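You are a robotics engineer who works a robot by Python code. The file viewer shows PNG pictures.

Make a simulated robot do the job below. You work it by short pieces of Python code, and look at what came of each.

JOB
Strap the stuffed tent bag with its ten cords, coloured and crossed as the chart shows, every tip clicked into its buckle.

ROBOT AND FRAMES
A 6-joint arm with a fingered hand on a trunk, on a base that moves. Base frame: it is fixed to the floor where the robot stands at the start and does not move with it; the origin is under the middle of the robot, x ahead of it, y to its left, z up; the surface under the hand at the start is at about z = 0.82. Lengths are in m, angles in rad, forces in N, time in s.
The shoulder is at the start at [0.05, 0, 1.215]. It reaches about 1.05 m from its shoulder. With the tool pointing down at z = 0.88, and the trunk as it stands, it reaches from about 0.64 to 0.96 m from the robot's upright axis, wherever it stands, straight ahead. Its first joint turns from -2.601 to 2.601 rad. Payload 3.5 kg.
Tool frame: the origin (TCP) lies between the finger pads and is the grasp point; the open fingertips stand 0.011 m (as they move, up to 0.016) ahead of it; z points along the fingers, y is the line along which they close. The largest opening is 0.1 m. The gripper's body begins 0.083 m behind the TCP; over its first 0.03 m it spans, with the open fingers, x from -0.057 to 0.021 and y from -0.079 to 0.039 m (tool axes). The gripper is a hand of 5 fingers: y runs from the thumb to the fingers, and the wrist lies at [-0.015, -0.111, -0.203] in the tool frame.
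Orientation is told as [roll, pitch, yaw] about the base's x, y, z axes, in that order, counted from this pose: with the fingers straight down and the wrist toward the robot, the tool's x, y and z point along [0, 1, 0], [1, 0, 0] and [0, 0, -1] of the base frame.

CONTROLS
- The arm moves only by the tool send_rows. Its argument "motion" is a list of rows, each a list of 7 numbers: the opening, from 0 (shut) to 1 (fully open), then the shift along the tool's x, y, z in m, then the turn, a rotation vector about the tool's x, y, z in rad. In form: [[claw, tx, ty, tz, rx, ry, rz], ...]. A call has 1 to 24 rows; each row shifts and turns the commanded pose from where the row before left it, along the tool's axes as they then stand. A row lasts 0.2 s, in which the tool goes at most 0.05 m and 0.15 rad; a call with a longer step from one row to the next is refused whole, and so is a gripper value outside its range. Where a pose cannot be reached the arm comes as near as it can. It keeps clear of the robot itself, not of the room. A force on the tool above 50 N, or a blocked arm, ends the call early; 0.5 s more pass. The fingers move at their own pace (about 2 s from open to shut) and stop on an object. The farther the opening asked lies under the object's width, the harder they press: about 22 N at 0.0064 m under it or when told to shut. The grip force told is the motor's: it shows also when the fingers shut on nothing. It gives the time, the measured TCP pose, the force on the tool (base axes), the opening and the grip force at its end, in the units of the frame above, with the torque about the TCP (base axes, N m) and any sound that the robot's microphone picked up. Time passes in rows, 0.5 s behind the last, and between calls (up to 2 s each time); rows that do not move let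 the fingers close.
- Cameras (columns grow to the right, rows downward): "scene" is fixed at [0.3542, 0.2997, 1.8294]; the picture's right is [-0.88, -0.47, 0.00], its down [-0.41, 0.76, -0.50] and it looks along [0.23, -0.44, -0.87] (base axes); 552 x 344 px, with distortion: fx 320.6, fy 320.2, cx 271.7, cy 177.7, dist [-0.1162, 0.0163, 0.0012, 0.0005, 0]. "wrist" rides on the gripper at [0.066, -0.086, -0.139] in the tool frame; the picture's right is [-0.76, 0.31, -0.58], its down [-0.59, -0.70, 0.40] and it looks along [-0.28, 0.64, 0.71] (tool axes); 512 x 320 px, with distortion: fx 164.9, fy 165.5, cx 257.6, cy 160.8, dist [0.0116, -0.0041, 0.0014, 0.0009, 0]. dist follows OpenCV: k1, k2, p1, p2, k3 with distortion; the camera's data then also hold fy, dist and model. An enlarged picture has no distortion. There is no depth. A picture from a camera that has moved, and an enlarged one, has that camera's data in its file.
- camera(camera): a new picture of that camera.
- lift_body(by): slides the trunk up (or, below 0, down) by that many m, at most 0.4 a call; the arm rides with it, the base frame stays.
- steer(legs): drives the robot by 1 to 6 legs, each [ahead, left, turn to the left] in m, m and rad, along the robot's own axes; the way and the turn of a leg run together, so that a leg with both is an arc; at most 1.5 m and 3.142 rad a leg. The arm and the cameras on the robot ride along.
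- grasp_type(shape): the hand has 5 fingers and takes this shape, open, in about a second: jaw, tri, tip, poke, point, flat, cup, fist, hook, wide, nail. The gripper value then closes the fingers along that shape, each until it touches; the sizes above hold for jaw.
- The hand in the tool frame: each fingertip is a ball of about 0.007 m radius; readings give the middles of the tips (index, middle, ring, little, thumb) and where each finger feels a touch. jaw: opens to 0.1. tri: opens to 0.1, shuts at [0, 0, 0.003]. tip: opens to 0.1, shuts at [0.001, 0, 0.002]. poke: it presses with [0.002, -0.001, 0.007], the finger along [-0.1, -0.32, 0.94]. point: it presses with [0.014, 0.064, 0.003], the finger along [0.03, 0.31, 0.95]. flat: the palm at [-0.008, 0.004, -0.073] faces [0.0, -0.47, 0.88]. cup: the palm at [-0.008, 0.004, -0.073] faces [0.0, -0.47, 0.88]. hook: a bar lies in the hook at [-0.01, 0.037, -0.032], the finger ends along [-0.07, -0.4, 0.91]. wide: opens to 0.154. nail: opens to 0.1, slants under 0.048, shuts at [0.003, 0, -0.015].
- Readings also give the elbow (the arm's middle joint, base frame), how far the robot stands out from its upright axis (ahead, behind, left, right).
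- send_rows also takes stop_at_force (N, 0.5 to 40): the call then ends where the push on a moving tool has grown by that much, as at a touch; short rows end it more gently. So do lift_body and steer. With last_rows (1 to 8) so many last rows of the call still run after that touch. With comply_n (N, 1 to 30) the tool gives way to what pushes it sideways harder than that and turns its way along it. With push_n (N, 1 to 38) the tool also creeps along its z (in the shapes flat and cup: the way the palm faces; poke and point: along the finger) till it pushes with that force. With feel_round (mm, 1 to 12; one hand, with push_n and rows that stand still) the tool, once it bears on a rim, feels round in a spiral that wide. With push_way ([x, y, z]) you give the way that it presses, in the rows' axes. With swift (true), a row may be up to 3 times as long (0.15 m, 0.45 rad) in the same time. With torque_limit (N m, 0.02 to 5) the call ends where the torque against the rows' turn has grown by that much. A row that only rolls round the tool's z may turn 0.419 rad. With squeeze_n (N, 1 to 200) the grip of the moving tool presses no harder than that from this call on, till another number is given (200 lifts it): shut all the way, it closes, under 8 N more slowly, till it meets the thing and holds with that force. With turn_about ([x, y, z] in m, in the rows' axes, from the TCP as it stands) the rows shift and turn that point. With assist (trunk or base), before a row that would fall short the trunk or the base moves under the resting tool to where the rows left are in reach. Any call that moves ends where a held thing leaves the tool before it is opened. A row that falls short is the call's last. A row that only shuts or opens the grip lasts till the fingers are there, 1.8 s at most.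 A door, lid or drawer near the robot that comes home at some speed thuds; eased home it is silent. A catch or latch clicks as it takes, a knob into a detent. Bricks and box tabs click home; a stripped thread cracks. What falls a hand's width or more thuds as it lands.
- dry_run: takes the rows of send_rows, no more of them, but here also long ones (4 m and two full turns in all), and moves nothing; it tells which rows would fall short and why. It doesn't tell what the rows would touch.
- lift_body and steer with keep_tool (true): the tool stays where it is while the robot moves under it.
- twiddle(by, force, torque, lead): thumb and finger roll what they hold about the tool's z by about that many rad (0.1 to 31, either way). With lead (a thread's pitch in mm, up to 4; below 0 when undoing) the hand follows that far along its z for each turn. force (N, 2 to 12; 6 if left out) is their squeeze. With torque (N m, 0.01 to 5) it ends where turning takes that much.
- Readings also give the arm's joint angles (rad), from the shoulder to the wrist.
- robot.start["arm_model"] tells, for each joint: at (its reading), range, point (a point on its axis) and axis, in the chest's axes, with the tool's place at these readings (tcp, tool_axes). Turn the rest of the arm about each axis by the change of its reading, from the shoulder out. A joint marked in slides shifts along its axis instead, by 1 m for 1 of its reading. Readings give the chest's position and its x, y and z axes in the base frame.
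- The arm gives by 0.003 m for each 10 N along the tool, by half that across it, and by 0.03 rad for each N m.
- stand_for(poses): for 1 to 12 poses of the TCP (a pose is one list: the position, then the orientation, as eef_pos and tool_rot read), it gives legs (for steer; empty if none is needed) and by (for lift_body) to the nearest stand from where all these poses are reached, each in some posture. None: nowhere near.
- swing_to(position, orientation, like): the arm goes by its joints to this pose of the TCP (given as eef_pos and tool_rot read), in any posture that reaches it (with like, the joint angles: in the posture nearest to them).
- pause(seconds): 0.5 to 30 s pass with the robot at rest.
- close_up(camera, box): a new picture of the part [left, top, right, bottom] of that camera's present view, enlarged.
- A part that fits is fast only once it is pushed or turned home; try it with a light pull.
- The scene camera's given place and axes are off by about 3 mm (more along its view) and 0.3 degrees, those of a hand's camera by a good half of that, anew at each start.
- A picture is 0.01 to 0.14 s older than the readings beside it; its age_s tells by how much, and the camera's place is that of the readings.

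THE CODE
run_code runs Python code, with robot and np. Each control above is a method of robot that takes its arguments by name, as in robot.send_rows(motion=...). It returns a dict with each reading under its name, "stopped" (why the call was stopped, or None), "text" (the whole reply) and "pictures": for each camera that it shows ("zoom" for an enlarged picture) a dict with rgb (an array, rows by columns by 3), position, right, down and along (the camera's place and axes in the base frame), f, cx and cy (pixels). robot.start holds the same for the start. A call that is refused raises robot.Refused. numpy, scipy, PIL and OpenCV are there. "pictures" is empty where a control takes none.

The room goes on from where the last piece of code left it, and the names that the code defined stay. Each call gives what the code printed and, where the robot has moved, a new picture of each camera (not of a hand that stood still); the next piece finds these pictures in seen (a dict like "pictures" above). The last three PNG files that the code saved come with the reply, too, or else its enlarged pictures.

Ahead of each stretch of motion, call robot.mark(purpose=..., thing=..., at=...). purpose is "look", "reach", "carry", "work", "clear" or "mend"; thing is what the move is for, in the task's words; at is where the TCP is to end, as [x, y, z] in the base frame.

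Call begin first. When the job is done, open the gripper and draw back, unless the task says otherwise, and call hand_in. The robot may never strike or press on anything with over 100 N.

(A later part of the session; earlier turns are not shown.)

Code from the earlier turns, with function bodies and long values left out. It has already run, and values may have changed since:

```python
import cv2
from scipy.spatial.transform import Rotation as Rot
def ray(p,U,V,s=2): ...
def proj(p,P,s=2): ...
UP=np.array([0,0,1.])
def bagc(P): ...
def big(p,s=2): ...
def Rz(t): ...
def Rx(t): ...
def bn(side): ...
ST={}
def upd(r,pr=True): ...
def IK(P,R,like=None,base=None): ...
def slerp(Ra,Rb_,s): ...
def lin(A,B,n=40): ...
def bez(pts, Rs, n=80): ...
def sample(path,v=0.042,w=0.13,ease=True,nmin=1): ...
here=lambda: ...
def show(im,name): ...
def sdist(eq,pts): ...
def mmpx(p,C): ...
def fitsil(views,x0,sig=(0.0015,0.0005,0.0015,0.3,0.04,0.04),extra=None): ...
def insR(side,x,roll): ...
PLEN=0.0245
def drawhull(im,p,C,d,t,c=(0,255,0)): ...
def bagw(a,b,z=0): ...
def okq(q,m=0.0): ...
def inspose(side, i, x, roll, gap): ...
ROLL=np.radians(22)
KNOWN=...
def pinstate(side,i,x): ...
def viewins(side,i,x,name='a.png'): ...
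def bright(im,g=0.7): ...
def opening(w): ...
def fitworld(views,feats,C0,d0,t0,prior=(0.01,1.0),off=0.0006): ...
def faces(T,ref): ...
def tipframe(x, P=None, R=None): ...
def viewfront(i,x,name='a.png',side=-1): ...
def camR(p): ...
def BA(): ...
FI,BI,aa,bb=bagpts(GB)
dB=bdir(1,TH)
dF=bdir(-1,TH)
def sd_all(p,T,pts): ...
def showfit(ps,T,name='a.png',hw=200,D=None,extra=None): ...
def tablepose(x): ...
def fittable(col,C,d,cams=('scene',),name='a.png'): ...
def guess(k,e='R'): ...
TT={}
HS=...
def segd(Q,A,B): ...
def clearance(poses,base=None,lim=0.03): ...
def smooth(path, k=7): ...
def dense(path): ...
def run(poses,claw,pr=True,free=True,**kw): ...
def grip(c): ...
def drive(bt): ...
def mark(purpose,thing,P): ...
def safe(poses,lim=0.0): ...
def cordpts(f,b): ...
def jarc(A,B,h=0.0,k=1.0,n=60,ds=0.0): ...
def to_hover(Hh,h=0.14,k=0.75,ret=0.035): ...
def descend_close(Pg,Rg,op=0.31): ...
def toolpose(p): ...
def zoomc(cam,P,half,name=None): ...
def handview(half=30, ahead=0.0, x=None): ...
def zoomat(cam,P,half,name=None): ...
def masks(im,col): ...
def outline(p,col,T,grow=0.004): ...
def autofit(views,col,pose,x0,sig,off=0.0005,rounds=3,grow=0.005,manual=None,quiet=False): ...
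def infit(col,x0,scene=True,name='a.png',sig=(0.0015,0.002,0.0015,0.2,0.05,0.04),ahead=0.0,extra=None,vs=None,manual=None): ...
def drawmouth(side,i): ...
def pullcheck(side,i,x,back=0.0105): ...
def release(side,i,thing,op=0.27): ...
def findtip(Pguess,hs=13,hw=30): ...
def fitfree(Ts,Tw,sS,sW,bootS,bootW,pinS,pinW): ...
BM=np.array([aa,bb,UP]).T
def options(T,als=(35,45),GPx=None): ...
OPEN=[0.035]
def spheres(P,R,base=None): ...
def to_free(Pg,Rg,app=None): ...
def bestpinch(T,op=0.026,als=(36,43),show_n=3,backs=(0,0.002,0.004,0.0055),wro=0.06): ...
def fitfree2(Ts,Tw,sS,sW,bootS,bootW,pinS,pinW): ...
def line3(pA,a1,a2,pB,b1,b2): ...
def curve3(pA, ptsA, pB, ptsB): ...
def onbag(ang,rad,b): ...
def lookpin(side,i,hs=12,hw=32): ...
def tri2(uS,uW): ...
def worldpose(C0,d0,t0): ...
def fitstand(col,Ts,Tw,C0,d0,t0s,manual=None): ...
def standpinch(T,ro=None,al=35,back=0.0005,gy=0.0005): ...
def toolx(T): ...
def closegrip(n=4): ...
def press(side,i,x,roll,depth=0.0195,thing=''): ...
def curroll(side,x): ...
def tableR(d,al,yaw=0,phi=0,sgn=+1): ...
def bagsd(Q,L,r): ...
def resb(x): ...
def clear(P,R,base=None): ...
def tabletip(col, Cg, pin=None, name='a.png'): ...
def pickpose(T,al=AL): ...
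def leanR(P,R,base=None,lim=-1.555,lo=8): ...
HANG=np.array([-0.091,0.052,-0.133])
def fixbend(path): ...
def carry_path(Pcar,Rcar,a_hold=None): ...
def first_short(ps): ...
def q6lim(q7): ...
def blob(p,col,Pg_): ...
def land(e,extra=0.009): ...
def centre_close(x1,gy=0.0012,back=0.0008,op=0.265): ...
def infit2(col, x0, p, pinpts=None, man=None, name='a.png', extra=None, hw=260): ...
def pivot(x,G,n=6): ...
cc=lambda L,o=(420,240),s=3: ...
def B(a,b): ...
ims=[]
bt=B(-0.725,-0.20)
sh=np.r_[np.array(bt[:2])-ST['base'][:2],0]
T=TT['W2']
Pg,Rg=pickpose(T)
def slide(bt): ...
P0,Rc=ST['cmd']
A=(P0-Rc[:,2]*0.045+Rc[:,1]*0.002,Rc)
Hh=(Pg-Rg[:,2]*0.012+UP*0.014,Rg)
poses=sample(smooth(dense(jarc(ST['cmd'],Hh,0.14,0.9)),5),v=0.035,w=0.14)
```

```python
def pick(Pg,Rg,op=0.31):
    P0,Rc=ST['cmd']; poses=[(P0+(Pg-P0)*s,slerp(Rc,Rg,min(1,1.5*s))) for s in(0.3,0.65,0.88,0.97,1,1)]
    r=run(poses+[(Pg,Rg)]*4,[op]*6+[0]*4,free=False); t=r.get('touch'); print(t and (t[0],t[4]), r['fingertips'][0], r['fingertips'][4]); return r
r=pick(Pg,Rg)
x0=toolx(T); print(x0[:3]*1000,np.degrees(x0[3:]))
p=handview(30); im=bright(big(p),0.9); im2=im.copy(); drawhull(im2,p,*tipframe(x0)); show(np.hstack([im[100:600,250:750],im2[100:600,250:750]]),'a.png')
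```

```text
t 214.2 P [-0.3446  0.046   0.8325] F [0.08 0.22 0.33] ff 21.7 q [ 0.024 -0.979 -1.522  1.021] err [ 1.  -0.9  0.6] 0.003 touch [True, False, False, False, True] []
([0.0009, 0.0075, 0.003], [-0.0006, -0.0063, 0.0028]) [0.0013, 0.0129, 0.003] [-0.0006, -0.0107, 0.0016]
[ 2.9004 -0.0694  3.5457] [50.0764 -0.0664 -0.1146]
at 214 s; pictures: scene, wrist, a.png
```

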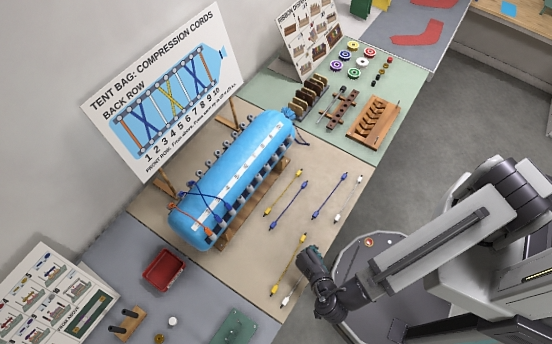

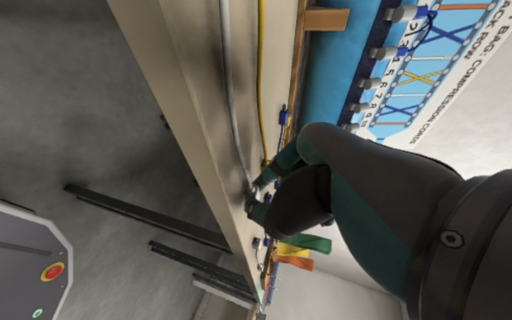

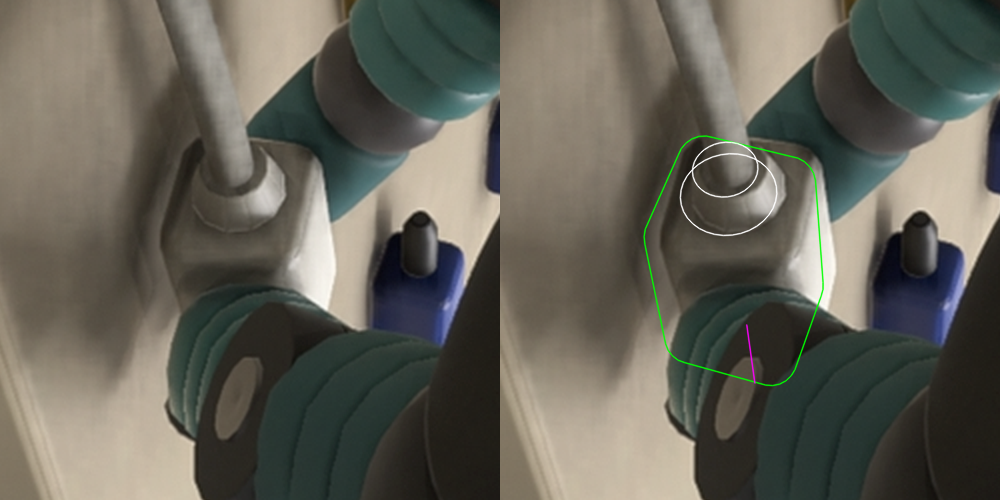

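```python
print(HANG, np.degrees(ROLL))
xh=np.array([0.0018,0.0006,0.0033,np.radians(50),np.radians(3),0]); i_f,i_b=3,3; col='white'
Ppre,Rpre=inspose(1,i_b,xh,np.radians(18),0.009)
HG=np.array([-0.080,0.042,-0.122]); Pcar=FI[i_f]-BM@HG+UP*0.024
Rcar=leanR(Pcar,Rpre,lim=-1.52); poses=carry_path(Pcar,Rcar); OPEN[0]=0.014
print(safe(poses,0.0), bagc(Pcar))
for P,R in poses: print(bagc(P).round(3),end=' ')
```

```text
[-0.091  0.052 -0.133] 22.0
lean 8.0
n 20 bad [] min [ 1.112  0.014 -0.973 -1.758 -1.16 ] max [ 1.755  0.197  0.755 -1.433  0.988] maxstep 0.17
clear {'table': (21, 'itip', 0)}
True [0.0017 0.027  1.1181]
[-0.343  0.047  0.852] [-0.335  0.048  0.881] [-0.325  0.049  0.907] [-0.312  0.05   0.933] [-0.296  0.05   0.959] [-0.279  0.05   0.983] [-0.261  0.049  1.007] [-0.241  0.048  1.029] [-0.222  0.047  1.049] [-0.202  0.044  1.066] [-0.183  0.042  1.081] [-0.163  0.04   1.093] [-0.144  0.037  1.103] [-0.126  0.035  1.11 ] [-0.108  0.033  1.115] [-0.091  0.031  1.118] [-0.074  0.03   1.12 ] [-0.038  0.028  1.121] [-0.01   0.027  1.119] [0.002 0.027 1.118]
at 214 s; pictures: scene, wrist
```

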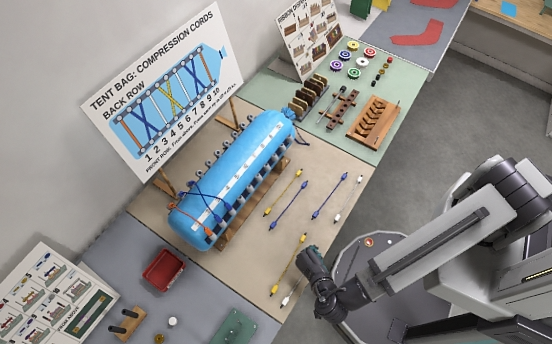

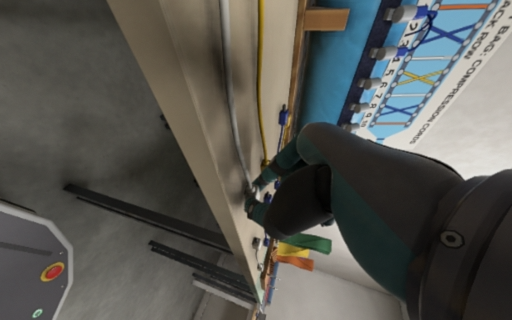

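```python
poses=carry_path(Pcar,Rcar,a_hold=-0.27)
if safe(poses,0.0):
    mark('carry','white cord over the bag, free pin to front buckle 4',Pcar)
    r=run(poses+[poses[-1]]*4,0); print(r['touch'])
    Ts,Tw=lookpin(-1,i_f,hs=18,hw=44)
```

```text
n 21 bad [] min [ 1.11   0.012 -0.973 -1.767 -1.16 ] max [ 1.765  0.197  0.755 -1.433  0.99 ] maxstep 0.16
clear {'table': (21, 'itip', 0)}
t 219.5 P [0.0022 0.0268 1.1193] F [-0.16  0.33 -0.16] ff 21.6 q [ 0.199  0.754 -1.436 -1.159] err [ 0.5 -0.2  1.2] 0.005 touch [True, False, False, False, True] []
[[0.0013, 0.008, 0.0028], None, None, None, [0.0003, -0.006, 0.0017]]
at 220 s; pictures: scene, wrist, a.png
```

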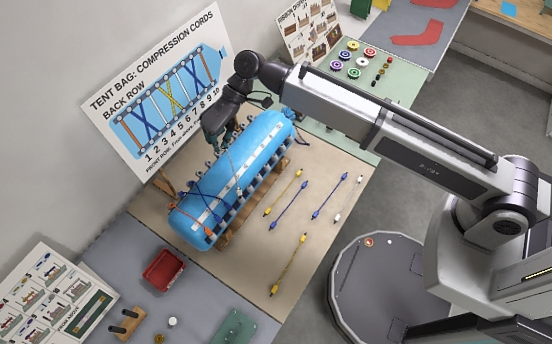

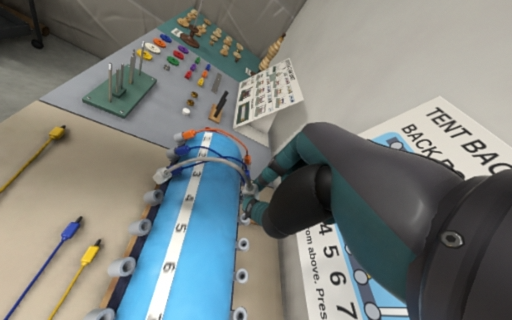

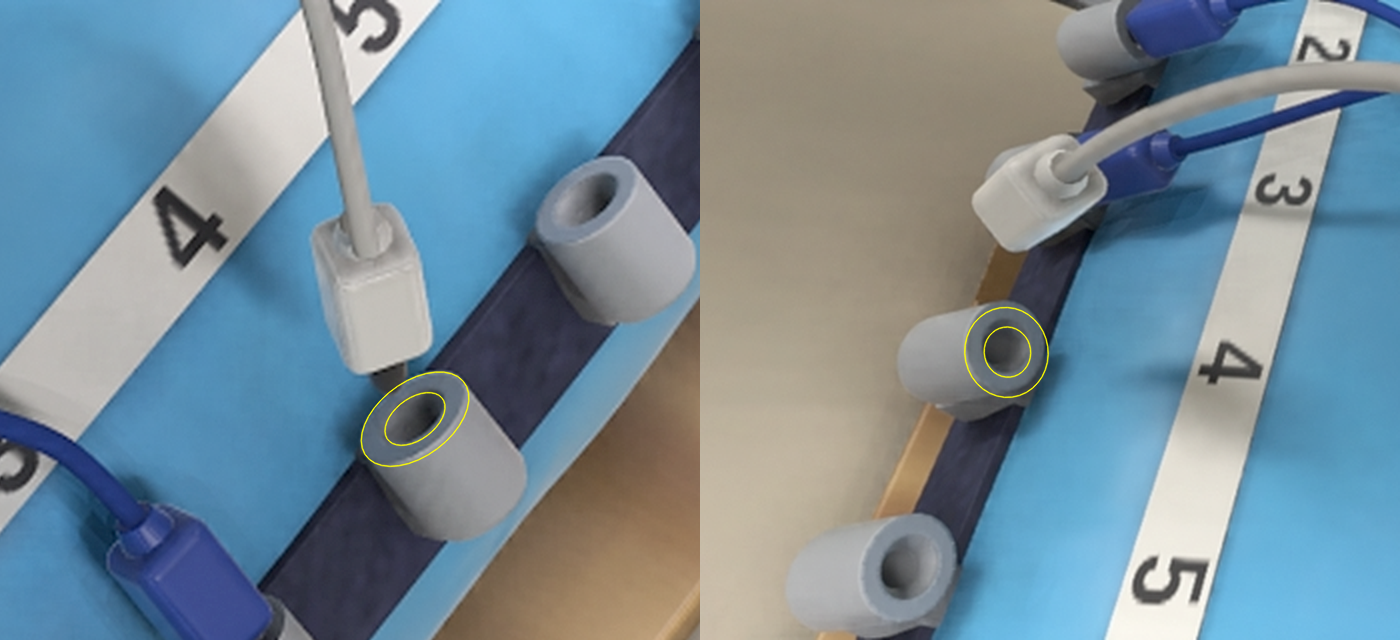

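```python
Ts,Tw=lookpin(-1,i_f,hs=14,hw=36)
p=zoomc('scene',bagw(0.2,0,1.1),75); show(big(p),'b.png')
```

```text
at 221 s; pictures: a.png, b.png
```

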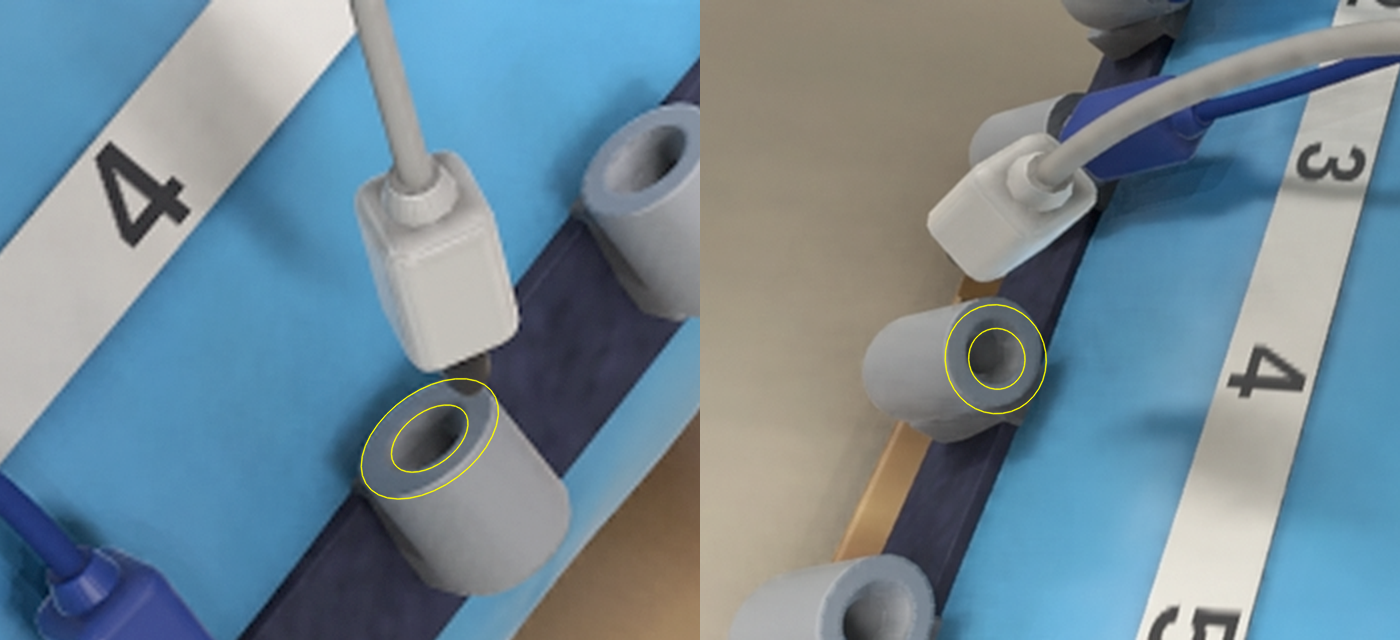

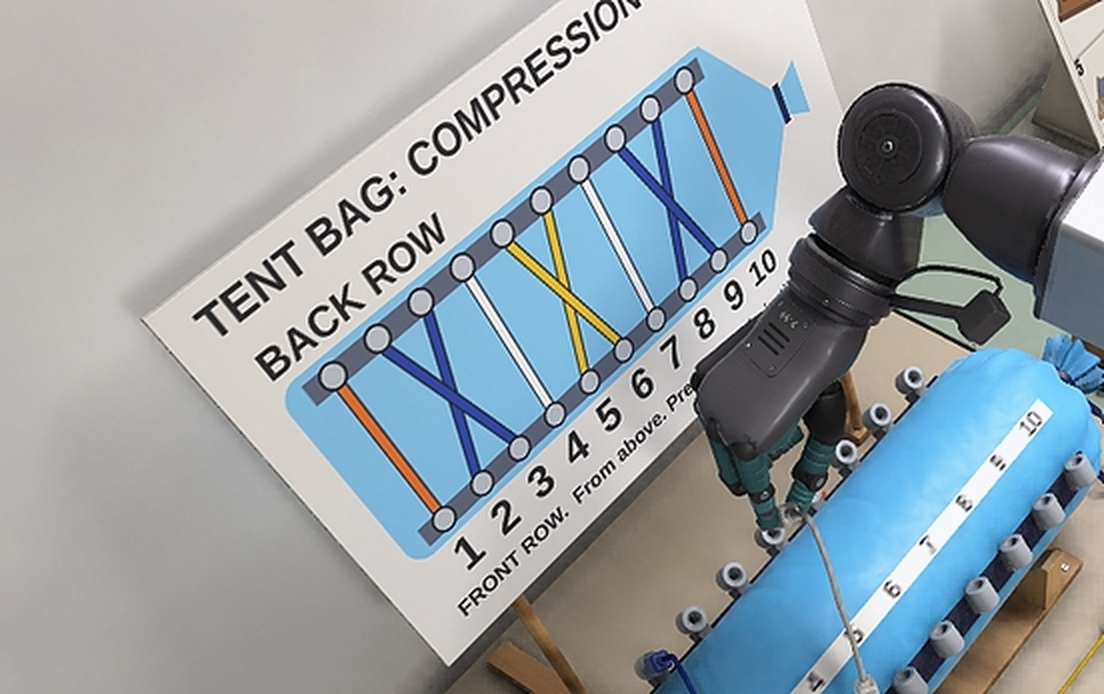

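```python
Ts,Tw=lookpin(-1,i_f,hs=14,hw=36)
```

```text
at 221 s; pictures: a.png
```

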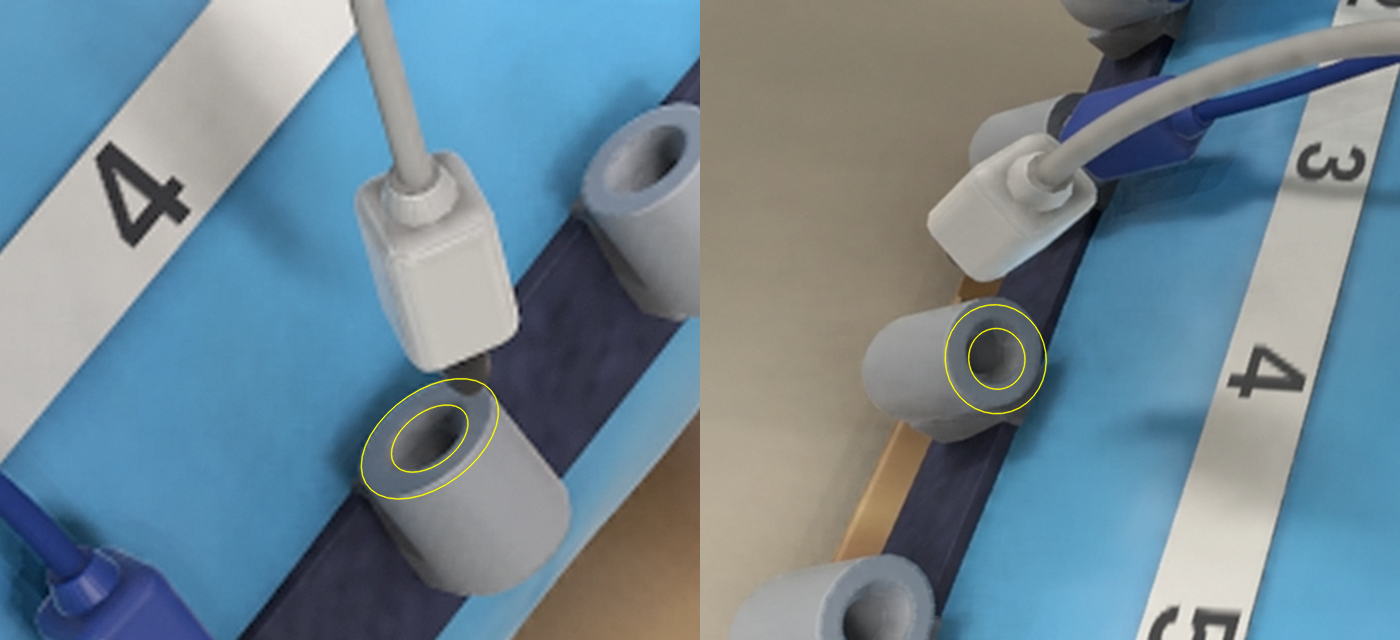

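```python
def fitman(col,mS,mW,boot,pinS,mouth=None,i=None):
    mS=[(u+200,v) for u,v in mS]; mW=[(u-550,v) for u,v in mW]
    Pb,e=tri2(*boot); o,dr=ray(Ts,pinS[0]+200,pinS[1]); ss=np.linspace(0.6,1.2,3000); Q=o+dr*ss[:,None]/np.linalg.norm(dr); k=np.abs(np.linalg.norm(Q-Pb,axis=1)-0.0405)+(Q[:,2]>Pb[2]-0.015); Pe=Q[k.argmin()]
    d0=(Pe-Pb)/np.linalg.norm(Pe-Pb); t0=bn(-1)-d0*(bn(-1)@d0); t0/=np.linalg.norm(t0)
    T=fitstand(col,Ts,Tw,Pb+d0*0.016,d0,[Rot.from_rotvec(d0*np.radians(a)).as_matrix()@t0 for a in(-30,0,30)],manual=[mS,mW])
    M=FI[i] if mouth is None else tri2(*mouth)[0]
    e=(T[0]+T[1]*PLEN-M)@BM; print('mouth',((M-FI[i])@BM*1000).round(1),'pin-mouth',(e*1000).round(1),'pin px',proj(Ts,T[0]+T[1]*PLEN)-[200,0],'hang',((T[0]+T[1]*PLEN-ST['P'])@BM).round(3)); return T,e
mS=[(356,200),(362,186),(385,175),(445,152),(462,162),(494,220),(506,270),(518,320),(512,336),(470,356),(428,372),(412,364),(380,300),(366,250)]
mW=[(929,220),(945,195),(975,165),(1005,147),(1043,133),(1090,180),(1095,200),(1060,232),(1025,262),(1000,278),(980,281),(950,255)]
T,e=fitman('white',mS,mW,((415,182),(1046,175)),(471,392),mouth=((429,439),(995,352)),i=i_f)
```

```text
res mm 0.1 C [-0.085   0.0685  1.0245] d [-0.1509  0.0948 -0.984 ] t [-0.8453  0.5036  0.1782] off [0.2 0.1 0.2 0. ]
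mouth [-0.6  0.5  1.2] pin-mouth [-9.8  1.3 27.1] pin px [469.6714 387.3532] hang [-0.091  0.044 -0.118]
at 221 s; pictures: a.png
```

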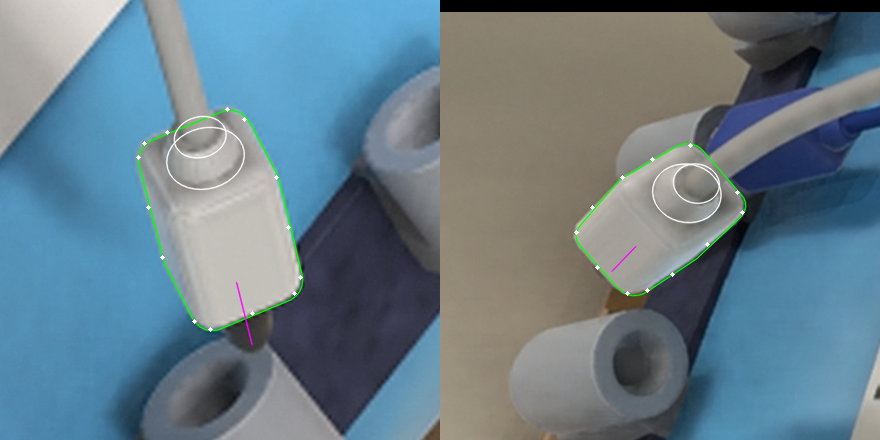

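```python
HANGS=np.array([-0.091,0.044,-0.118])
poses=land(e)
if safe(poses,0):
    mark('carry','free white pin into the funnel of front buckle 4',poses[-1][0]); r=run(poses,0)
    Ts,Tw=lookpin(-1,i_f,hs=14,hw=36)
```

```text
n 11 bad [] min [ 1.646  0.198  0.755 -1.435 -1.199] max [ 1.699  0.206  0.761 -1.399 -1.16 ] maxstep 0.01
clear {}
t 223.6 P [0.0168 0.0243 1.0823] F [-0.4 -0.2  0. ] ff 21.7 q [ 0.209  0.761 -1.4   -1.201] err [ 1.1 -1.4 -0.2] 0.003 touch [True, False, False, False, True] []
at 224 s; pictures: scene, wrist, a.png
```

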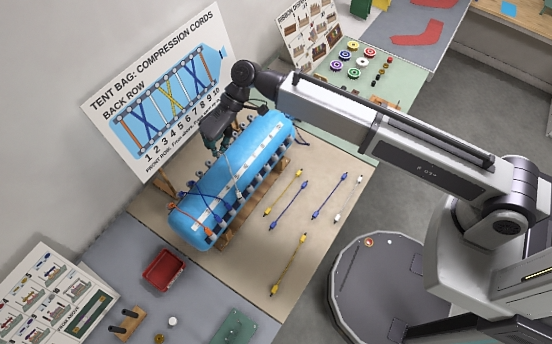

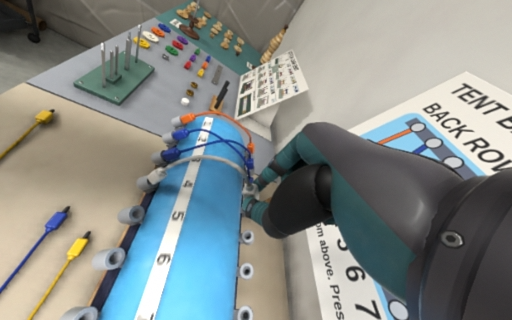

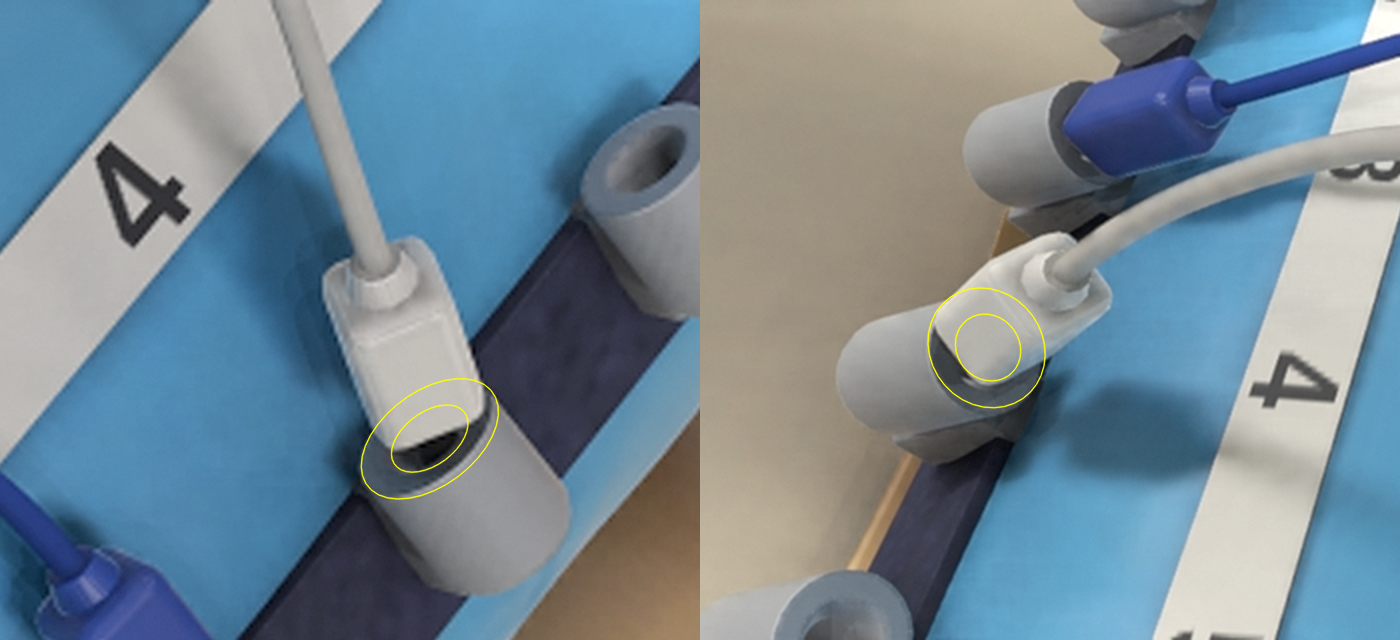

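```python
def to_back(i_f,i_b,x,roll,gap=0.007):
    Ppre,Rpre=inspose(1,i_b,x,roll,gap); P0,Rc=ST['cmd']; q0=bagc(P0); q1=bagc(Ppre)
    path=bez([P0,bagw(0.042,q0[1]*0.65+q1[1]*0.35,q0[2]-0.018),bagw(0.057,q0[1]*0.1+q1[1]*0.9,1.04),Ppre-dB*0.01,Ppre],[(0,Rc),(0.85,Rpre)])
    poses=sample(path,v=0.02,w=0.1); b0=FI[i_f]-dF*(0.0245-0.008+0.016)
    print('chord',[round(np.linalg.norm(tipframe(x,P,R)[0]-tipframe(x,P,R)[1]*0.016-b0),3) for P,R in poses]); return poses
def viewback(i,x):
    vs=[handview(30,0,x),zoomc('scene',tipframe(x)[0],11)]; ST['vs']=vs; ims=[]
    for p in vs:
        im=bright(big(p),0.8); u,v=proj(p,tipframe(x)[0]).astype(int); im2=im.copy(); drawhull(im2,p,*tipframe(x)); drawmouth(1,i)(im2,p)
        f=lambda im: cv2.copyMakeBorder(im,200,200,200,200,cv2.BORDER_CONSTANT)[v:v+400,u:u+400]
        ims.append(np.vstack([f(im),f(im2)])); print(u-200,v-200,end='; ')
    show(np.hstack(ims),'a.png'); print(pinstate(1,i,x).round(1),ST['r']['touch'][0],ST['r']['touch'][4])
roll=np.radians(18); poses=to_back(i_f,i_b,xh,roll)
if safe(poses,0):
    mark('carry','white tip to back buckle 4',poses[-1][0]); r=run(poses,0); viewback(i_b,xh)
```

```text
chord [np.float64(0.12), np.float64(0.118), np.float64(0.116), np.float64(0.115), np.float64(0.115), np.float64(0.116), np.float64(0.117)]
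n 7 bad [] min [ 1.533  0.215  0.762 -1.399 -1.194] max [ 1.638  0.284  0.771 -1.385 -1.145] maxstep 0.02
clear {'bag': (13, 'ttip', 6), 'buckle': (23, 'itip', 6), 'blocks': (20, 'itip', 6), 'cords': (26, 'itip', 6)}
t 225.4 P [0.0647 0.0667 1.0016] F [-0.5 -0.1 -0.5] ff 21.7 q [ 0.286  0.77  -1.384 -1.15 ] err [ 0.  -0.7 -0.6] 0.002 touch [True, False, False, False, True] []
299 161; 366 168; [-6.8 -0.1 -0.3] [0.001, 0.0076, 0.0035] [0.0009, -0.0052, 0.0021]
at 226 s; pictures: scene, wrist, a.png
```

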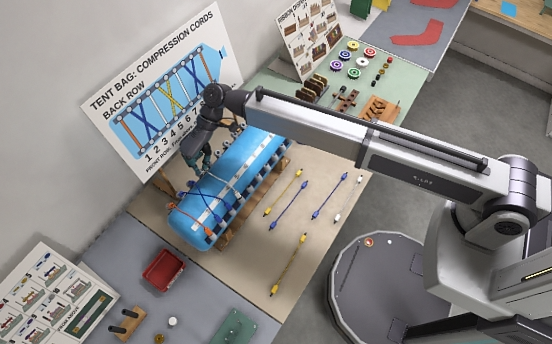

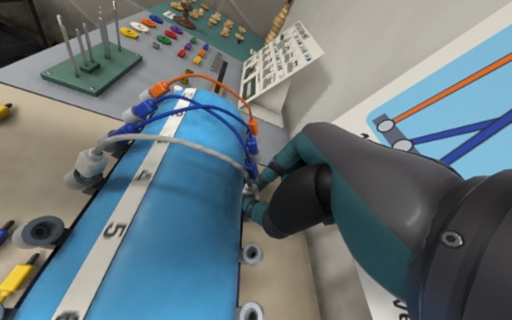

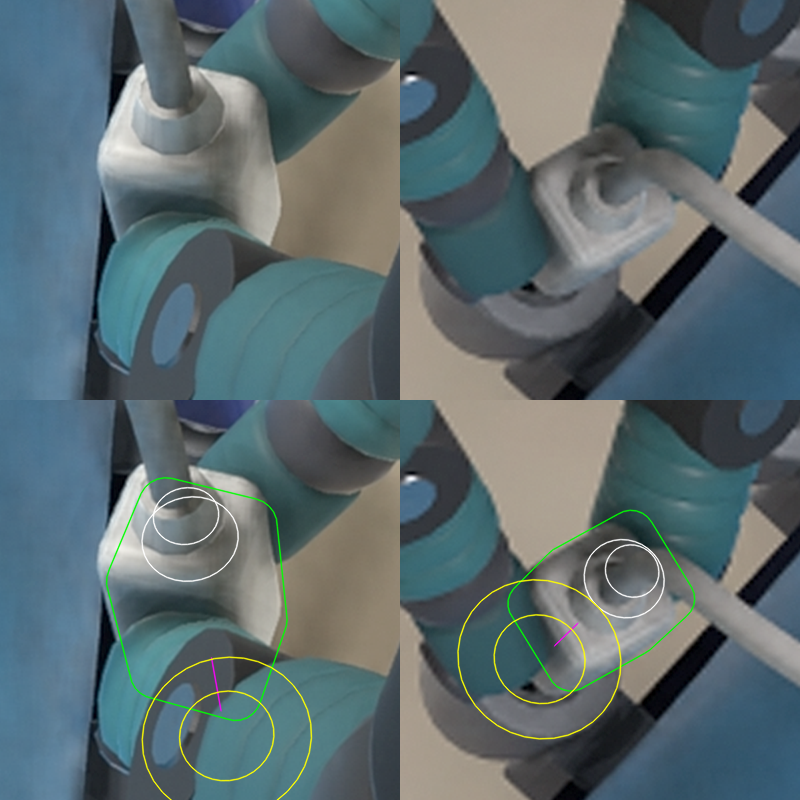

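```python
def fitback(col,x,mW,mS,i,sig=(0.0015,0.001,0.0015,0.12,0.05,0.04)):
    vs=ST['vs']; o=[proj(p,tipframe(x)[0]).astype(int)-200 for p in vs]; x=x.copy(); t=ST['r']['touch']; x[1]=(t[0][1]+t[4][1])/2+0.0004
    man=[None if mW is None else [(u+o[0][0],v+o[0][1]) for u,v in mW],None if mS is None else [(u-400+o[1][0],v+o[1][1]) for u,v in mS]]
    x=infit(col,x,vs=vs,manual=man,extra=drawmouth(1,i),sig=sig); print(pinstate(1,i,x).round(1),np.degrees(np.arccos(tipframe(x)[1]@dB)).round(1)); return x
xh2=fitback('white',xh,[(99,160),(115,112),(133,77),(200,68),(240,78),(262,92),(270,130),(276,170),(280,205),(276,235),(104,195),(113,235)],[(535,178),(560,150),(590,130),(612,124),(630,135),(672,205),(672,225),(640,248),(600,275),(565,293)],i_b)
```

```text
fit rms 1.13 pts [(12, 0), (10, 0)] off [ 0.  -0.   1.6  0.2]
in hand [2.8 1.7 3.8] [47.6  0.5 -0.8] pin [-13.8   2.   21.9]
[-7.  -0.1 -0.2] 3.5
at 226 s; pictures: a.png
```

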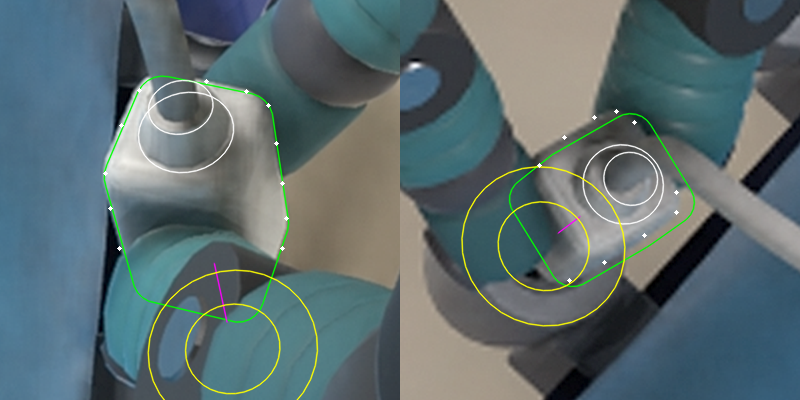

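```python
def finish(side,i,x,roll,col,op=0.27):
    r=press(side,i,x,roll,thing=col)
    if 'snap' not in str(r.get('heard')): return False
    f=pullcheck(side,i,x,0.0105 if side>0 else 0.011)
    if f<2: return False
    release(side,i,col,op); return True
ok=finish(1,i_b,xh2,roll,'white'); print(ok)
Ts,Tw=lookpin(-1,i_f,hs=14,hw=40)
```

```text
t 228.0 P [0.0755 0.0659 0.9852] F [-9.32  0.55 13.53] ff 22.1 q [ 0.307  0.838 -1.401 -1.187] err [-3.1  0.3  6. ] 0.006 touch [True, False, False, False, True] ['heard: snap']
pin [12.7  0.3  0.2] F [-16.4  -1.3  -0.4]
pull: pin [11.1 -0.7 -0.7] F [ 2.3 -3.6 -0.8] None
t 231.9 P [0.0741 0.0652 0.9858] F [-0.34 -0.24  0.01] ff 0.1 q [ 0.302  0.833 -1.4   -1.183] err [ 0.7 -0.7 -2.5] 0.001 touch [] []
True
at 232 s; pictures: scene, wrist, a.png
```

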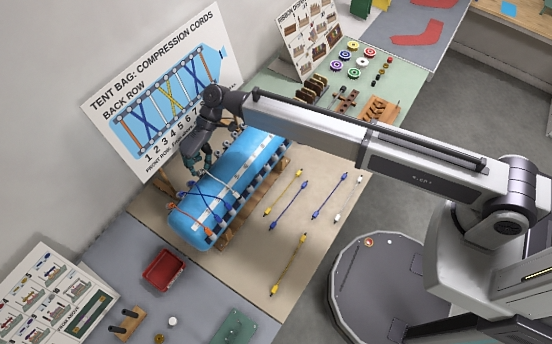

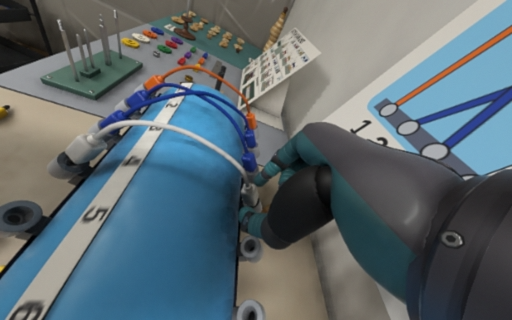

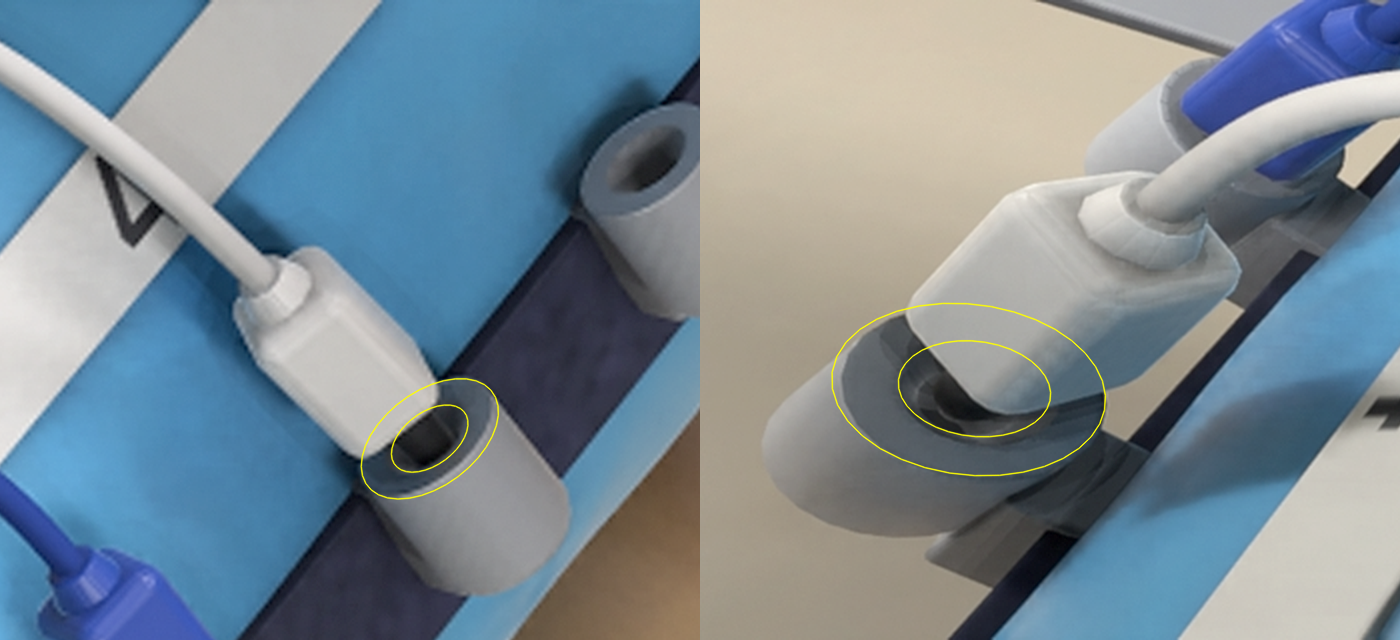

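```python
def fitman2(col,mS,mW,boot,i):
    Pb,e=tri2(*boot); d0=FI[i]+dF*0.005-Pb; d0/=np.linalg.norm(d0); t0=bn(-1)-d0*(bn(-1)@d0); t0/=np.linalg.norm(t0)
    man=[None if mS is None else [(u+200,v) for u,v in mS],None if mW is None else [(u-550,v) for u,v in mW]]
    T=fitstand(col,Ts,Tw,Pb+d0*0.016,d0,[Rot.from_rotvec(d0*np.radians(a)).as_matrix()@t0 for a in(-30,0,30)],manual=man)
    print('pin',((T[0]+T[1]*PLEN-FI[i])@np.array([dF,bn(-1),bb]).T*1000).round(1),'tilt',np.degrees(np.arccos(T[1]@dF)).round(1)); return T
T=fitman2('white',[(234,300),(240,290),(295,250),(315,247),(365,295),(412,342),(428,370),(437,392),(405,432),(372,457),(355,452),(300,405),(252,358),(236,325)],
 [(907,312),(915,295),(960,247),(1012,195),(1035,184),(1090,176),(1145,171),(1215,232),(1241,268),(1235,288),(1190,332),(1145,376),(1080,396),(1015,413),(990,408),(950,370)],((262,278),(1170,205)),i_f)
for ro in(None,np.radians(-8),0):
    Pg,Rg=standpinch(T,ro); print(bagc(Pg),IK(Pg,Rg)); OPEN[0]=0.028; clearance([(Pg,Rg)])
```

```text
res mm 0.15 C [-0.068   0.0717  0.9883] d [-0.5152 -0.1047 -0.8506] t [-0.7809  0.4662  0.4156] off [ 0.1  0.   0.1 -0. ]
pin [ 5.2 -0.3  0.1] tilt 6.1
roll 28.0 pinch off by -10.0
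[-0.0682  0.072   0.9916] [-0.3039  1.5485  0.      0.084   0.1459 -0.9943 -1.1939]
clear {'bag': (4, 'itip', 0), 'buckle': (15, 'itip', 0), 'blocks': (0, 'imid', 0), 'cords': (3, 'imid', 0)}
roll 28.0 pinch off by -8.0
[-0.0682  0.0721  0.9915] [-0.3143  1.5491  0.      0.0847  0.1071 -0.9936 -1.15  ]
clear {'bag': (3, 'itip', 0), 'buckle': (15, 'itip', 0), 'blocks': (-1, 'imid', 0), 'cords': (2, 'imid', 0)}
roll 28.0 pinch off by 0.0
[-0.0682  0.0723  0.9915] [-0.3611  1.5498  0.      0.0905 -0.0684 -1.0083 -0.9513]
clear {'bag': (1, 'itip', 0), 'buckle': (15, 'itip', 0), 'blocks': (-5, 'imid', 0), 'cords': (-3, 'imid', 0)}
at 232 s; pictures: a.png
```

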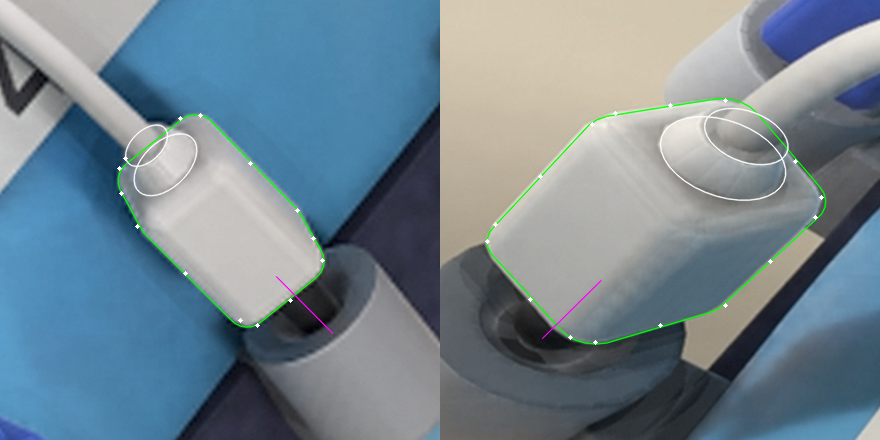

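```python
for ro,al in((-13,35),(-16,35),(-13,25),(-13,45)):
    Pg,Rg=standpinch(T,np.radians(ro),al=al,back=0.0,gy=0.002); print(al,bagc(Pg),IK(Pg,Rg).round(2)); OPEN[0]=0.025; clearance([(Pg,Rg)])
print(HS)
```

```text
roll 28.0 pinch off by -13.0
35 [-0.0687  0.0704  0.9915] [-0.28  1.55  0.    0.08  0.22 -1.   -1.28]
clear {'bag': (6, 'itip', 0), 'buckle': (13, 'itip', 0), 'blocks': (3, 'imid', 0), 'cords': (7, 'imid', 0)}
roll 28.0 pinch off by -16.0
35 [-0.0686  0.0703  0.9914] [-0.26  1.54  0.    0.08  0.29 -1.01 -1.35]
clear {'bag': (6, 'itip', 0), 'buckle': (13, 'itip', 0), 'blocks': (4, 'imid', 0), 'cords': (9, 'imid', 0)}
roll 28.0 pinch off by -13.0
25 [-0.0692  0.0705  0.9913] [-0.31  1.52  0.    0.05  0.16 -0.83 -1.33]
clear {'bag': (6, 'itip', 0), 'buckle': (14, 'itip', 0), 'blocks': (2, 'imid', 0), 'cords': (8, 'imid', 0)}
roll 28.0 pinch off by -13.0
45 [-0.0682  0.0704  0.9915] [-0.25  1.56  0.    0.11  0.28 -1.16 -1.22]
clear {'bag': (6, 'itip', 0), 'buckle': (13, 'itip', 0), 'blocks': (3, 'imid', 0), 'cords': (5, 'imid', 0)}
[[ 0.     0.024  0.003  0.007]
 [ 0.003  0.031 -0.025  0.01 ]
 [ 0.008  0.028 -0.07   0.014]
 [ 0.    -0.025  0.003  0.007]
 [ 0.    -0.038 -0.018  0.01 ]
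 [ 0.003 -0.048 -0.05   0.016]
 [ 0.005 -0.055 -0.085  0.02 ]
 [-0.012  0.022 -0.035  0.011]
 [-0.028  0.02  -0.04   0.011]
 [-0.045  0.016 -0.05   0.011]
 [-0.02  -0.012 -0.042  0.012]
 [-0.04   0.01  -0.085  0.02 ]
 [ 0.     0.005 -0.09   0.022]
 [-0.018 -0.025 -0.105  0.036]
 [-0.015 -0.06  -0.135  0.036]
 [-0.015 -0.085 -0.168  0.04 ]
 [-0.015 -0.111 -0.203  0.053]
 [ 0.069 -0.092 -0.146  0.022]]
at 232 s; pictures: none, as the robot has not moved
```

```python
Pg,Rg=standpinch(T,np.radians(-14),al=35,back=-0.0005,gy=0.002); OPEN[0]=0.025
poses=to_free(Pg,Rg)
if safe(poses,0.0):
    mark('reach','white tip standing in front buckle 4',Pg)
    r=run(poses,[0.27]*3+[0.25]*(len(poses)-3))
    x0=toolx(T); print(x0[:3]*1000,np.degrees(x0[3:]))
    p=handview(36,0.005,x0); im=bright(big(p),0.85); im2=im.copy(); drawhull(im2,p,*tipframe(x0)); drawmouth(-1,i_f)(im2,p); show(np.vstack([im[100:540],im2[100:540]]),'a.png')
```

```text
roll 28.0 pinch off by -14.0
n 12 bad [] min [ 1.542  0.074  0.223 -1.428 -1.303] max [ 1.656  0.3    0.818 -1.002 -1.168] maxstep 0.11
clear {'bag': (6, 'itip', 11), 'buckle': (13, 'itip', 11), 'blocks': (3, 'imid', 11), 'cords': (7, 'imid', 11)}
t 234.6 P [-0.0694  0.0715  0.9922] F [ 0.3 -0.4 -0.3] ff 0.1 q [ 0.084  0.239 -0.997 -1.3  ] err [-0.3  1.2  1.2] 0.006 touch [] []
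[0.4203 1.6797 3.0098] [145.0747   0.1024  13.8434]
at 235 s; pictures: scene, wrist, a.png
```

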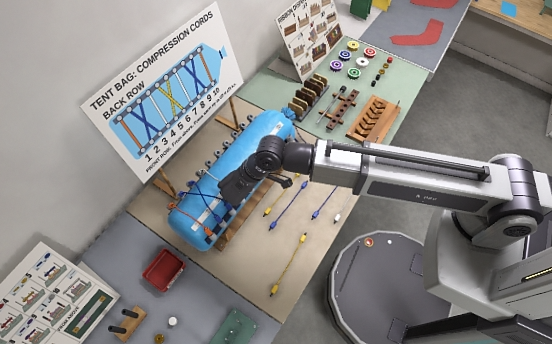

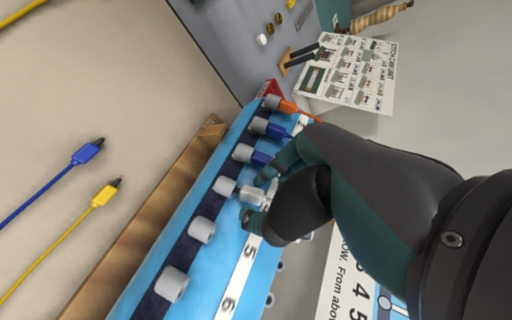

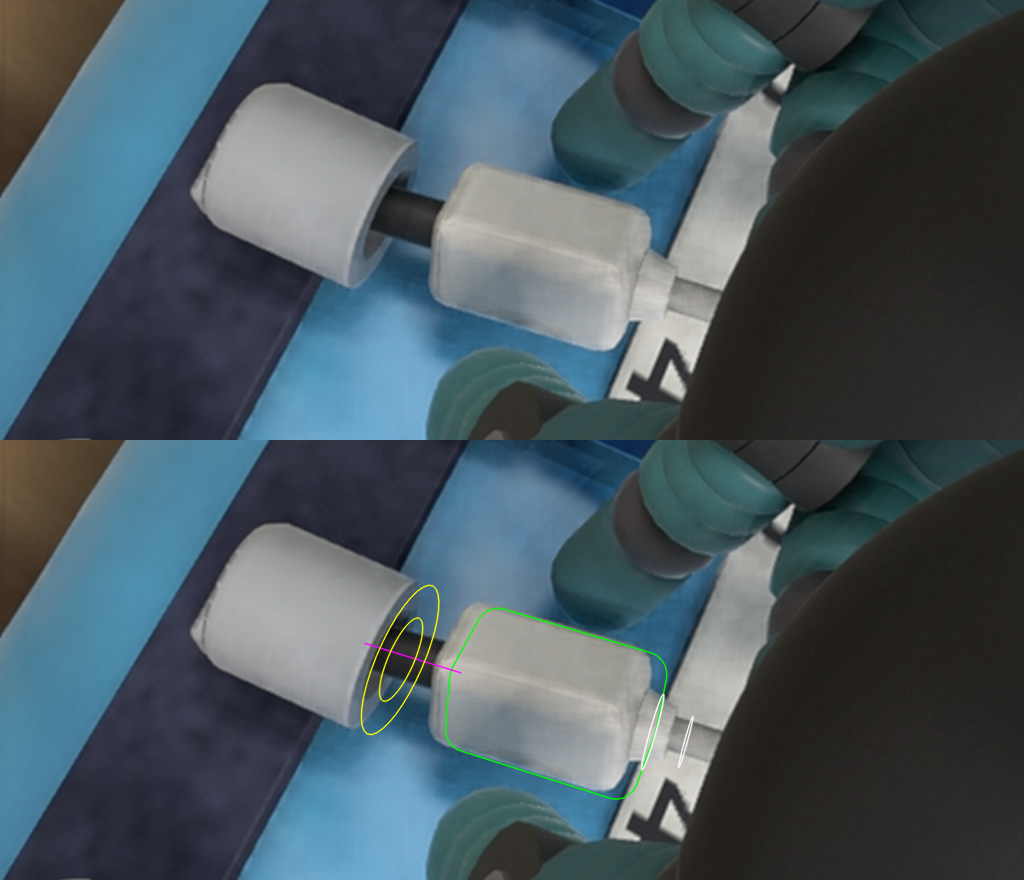

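```python
def close_at(x1,fw=0.0015,op=0.25,n=4):
    _,dt,_=tipframe(x1,np.zeros(3),np.eye(3)); sh=dt*fw; P0,Rc=ST['cmd']; G=(P0+Rc@sh,Rc)
    r=run([G]*(n+1),[op]+[0]*n,free=False); t=r.get('touch'); print('touch',t and (t[0],t[4]),r['fingertips'][0],r['fingertips'][4]); x=x1.copy(); x[:3]-=sh; return x
def viewfr(i,x):
    p=handview(36,0.005,x); im=bright(big(p),0.85); im2=im.copy(); drawhull(im2,p,*tipframe(x)); drawmouth(-1,i)(im2,p); show(np.vstack([im[100:540],im2[100:540]]),'a.png'); return p
x1=x0.copy(); x1[:3]+=tipframe(x0,np.zeros(3),np.eye(3))[1]*0.0019
x1=close_at(x1); x1[5]=0; t=ST['r']['touch']; x1[1]=(t[0][1]+t[4][1])/2; p=viewfr(i_f,x1)
```

```text
t 236.4 P [-0.0707  0.0703  0.9905] F [-0.04 -0.11  0.04] ff 22.4 q [ 0.084  0.239 -0.995 -1.302] err [-0.9 -0.2  0.3] 0.003 touch [True, False, False, False, True] []
touch ([0.0012, 0.0113, 0.0006], [0.0005, -0.004, 0.003]) [0.001, 0.0145, 0.0025] [-0.0001, -0.0083, 0.0028]
at 236 s; pictures: scene, wrist, a.png
```

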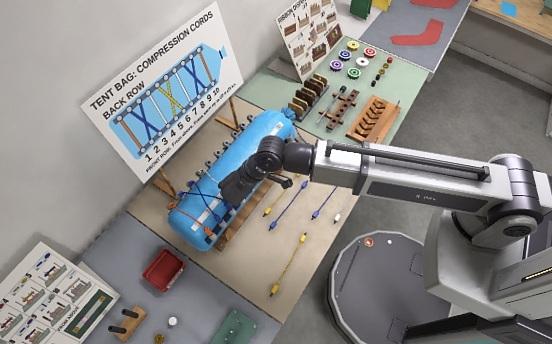

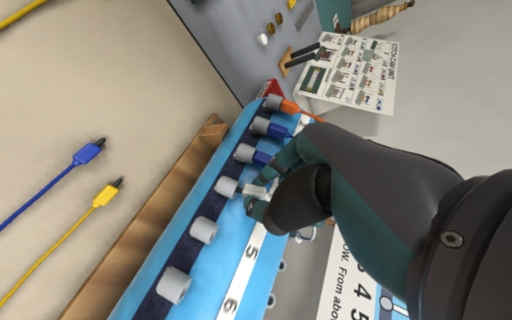

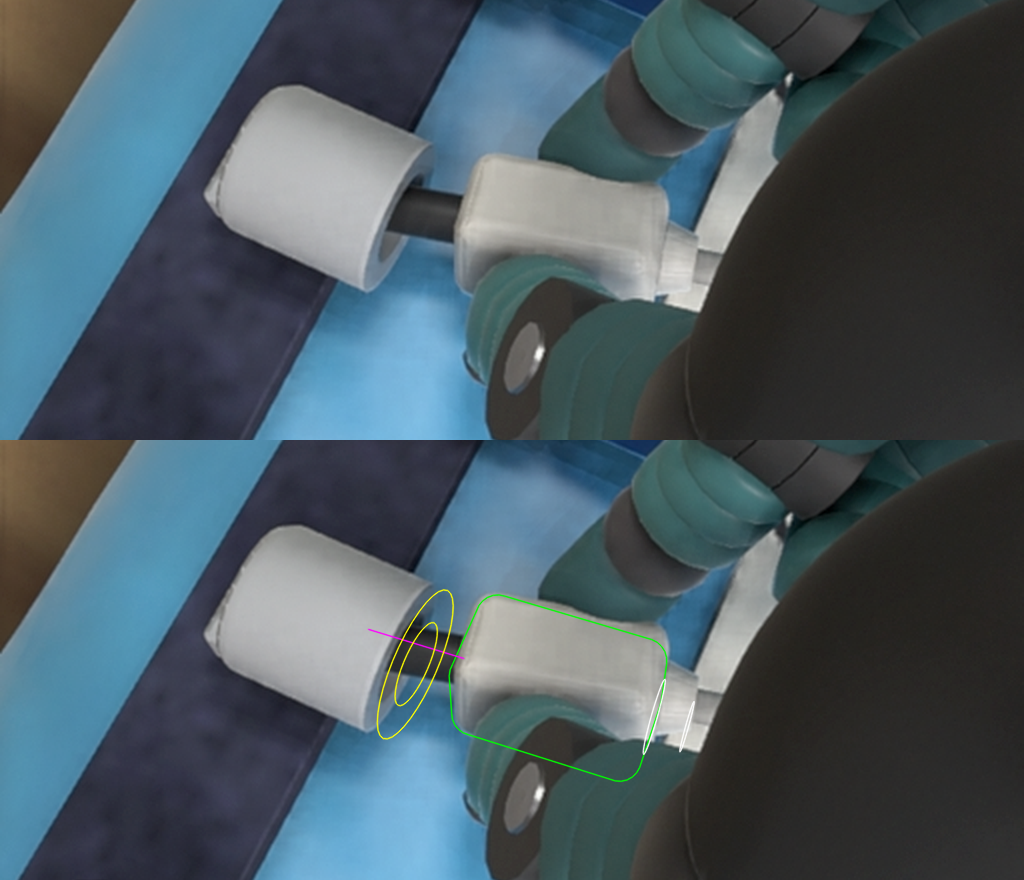

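```python
p=viewfr(i_f,x1)
man=[(u,v+100) for u,v in[(497,153),(478,160),(468,185),(457,220),(455,255),(458,285),(470,295),(540,160),(640,182),(662,190),(668,210),(655,295),(640,300)]]
xf=infit('white',x1,vs=[p],manual=[man],sig=(0.002,0.0008,0.002,0.08,0.15,0.25),name='b.png',extra=drawmouth(-1,i_f)); print(pinstate(-1,i_f,xf),np.degrees(curroll(-1,xf)),tipframe(xf)[1]@np.array([dF,bn(-1),bb]).T)
```

```text
fit rms 0.85 pts [(13, 0)] off [-0.  0.]
in hand [1.1 4.1 2.4] [145.9   5.7   1.7] pin [21.3  1.7 16. ]
[6.9842 1.8555 0.0477] 15.690372685052528 [ 0.9795  0.0557 -0.1936]
at 236 s; pictures: a.png, b.png
```

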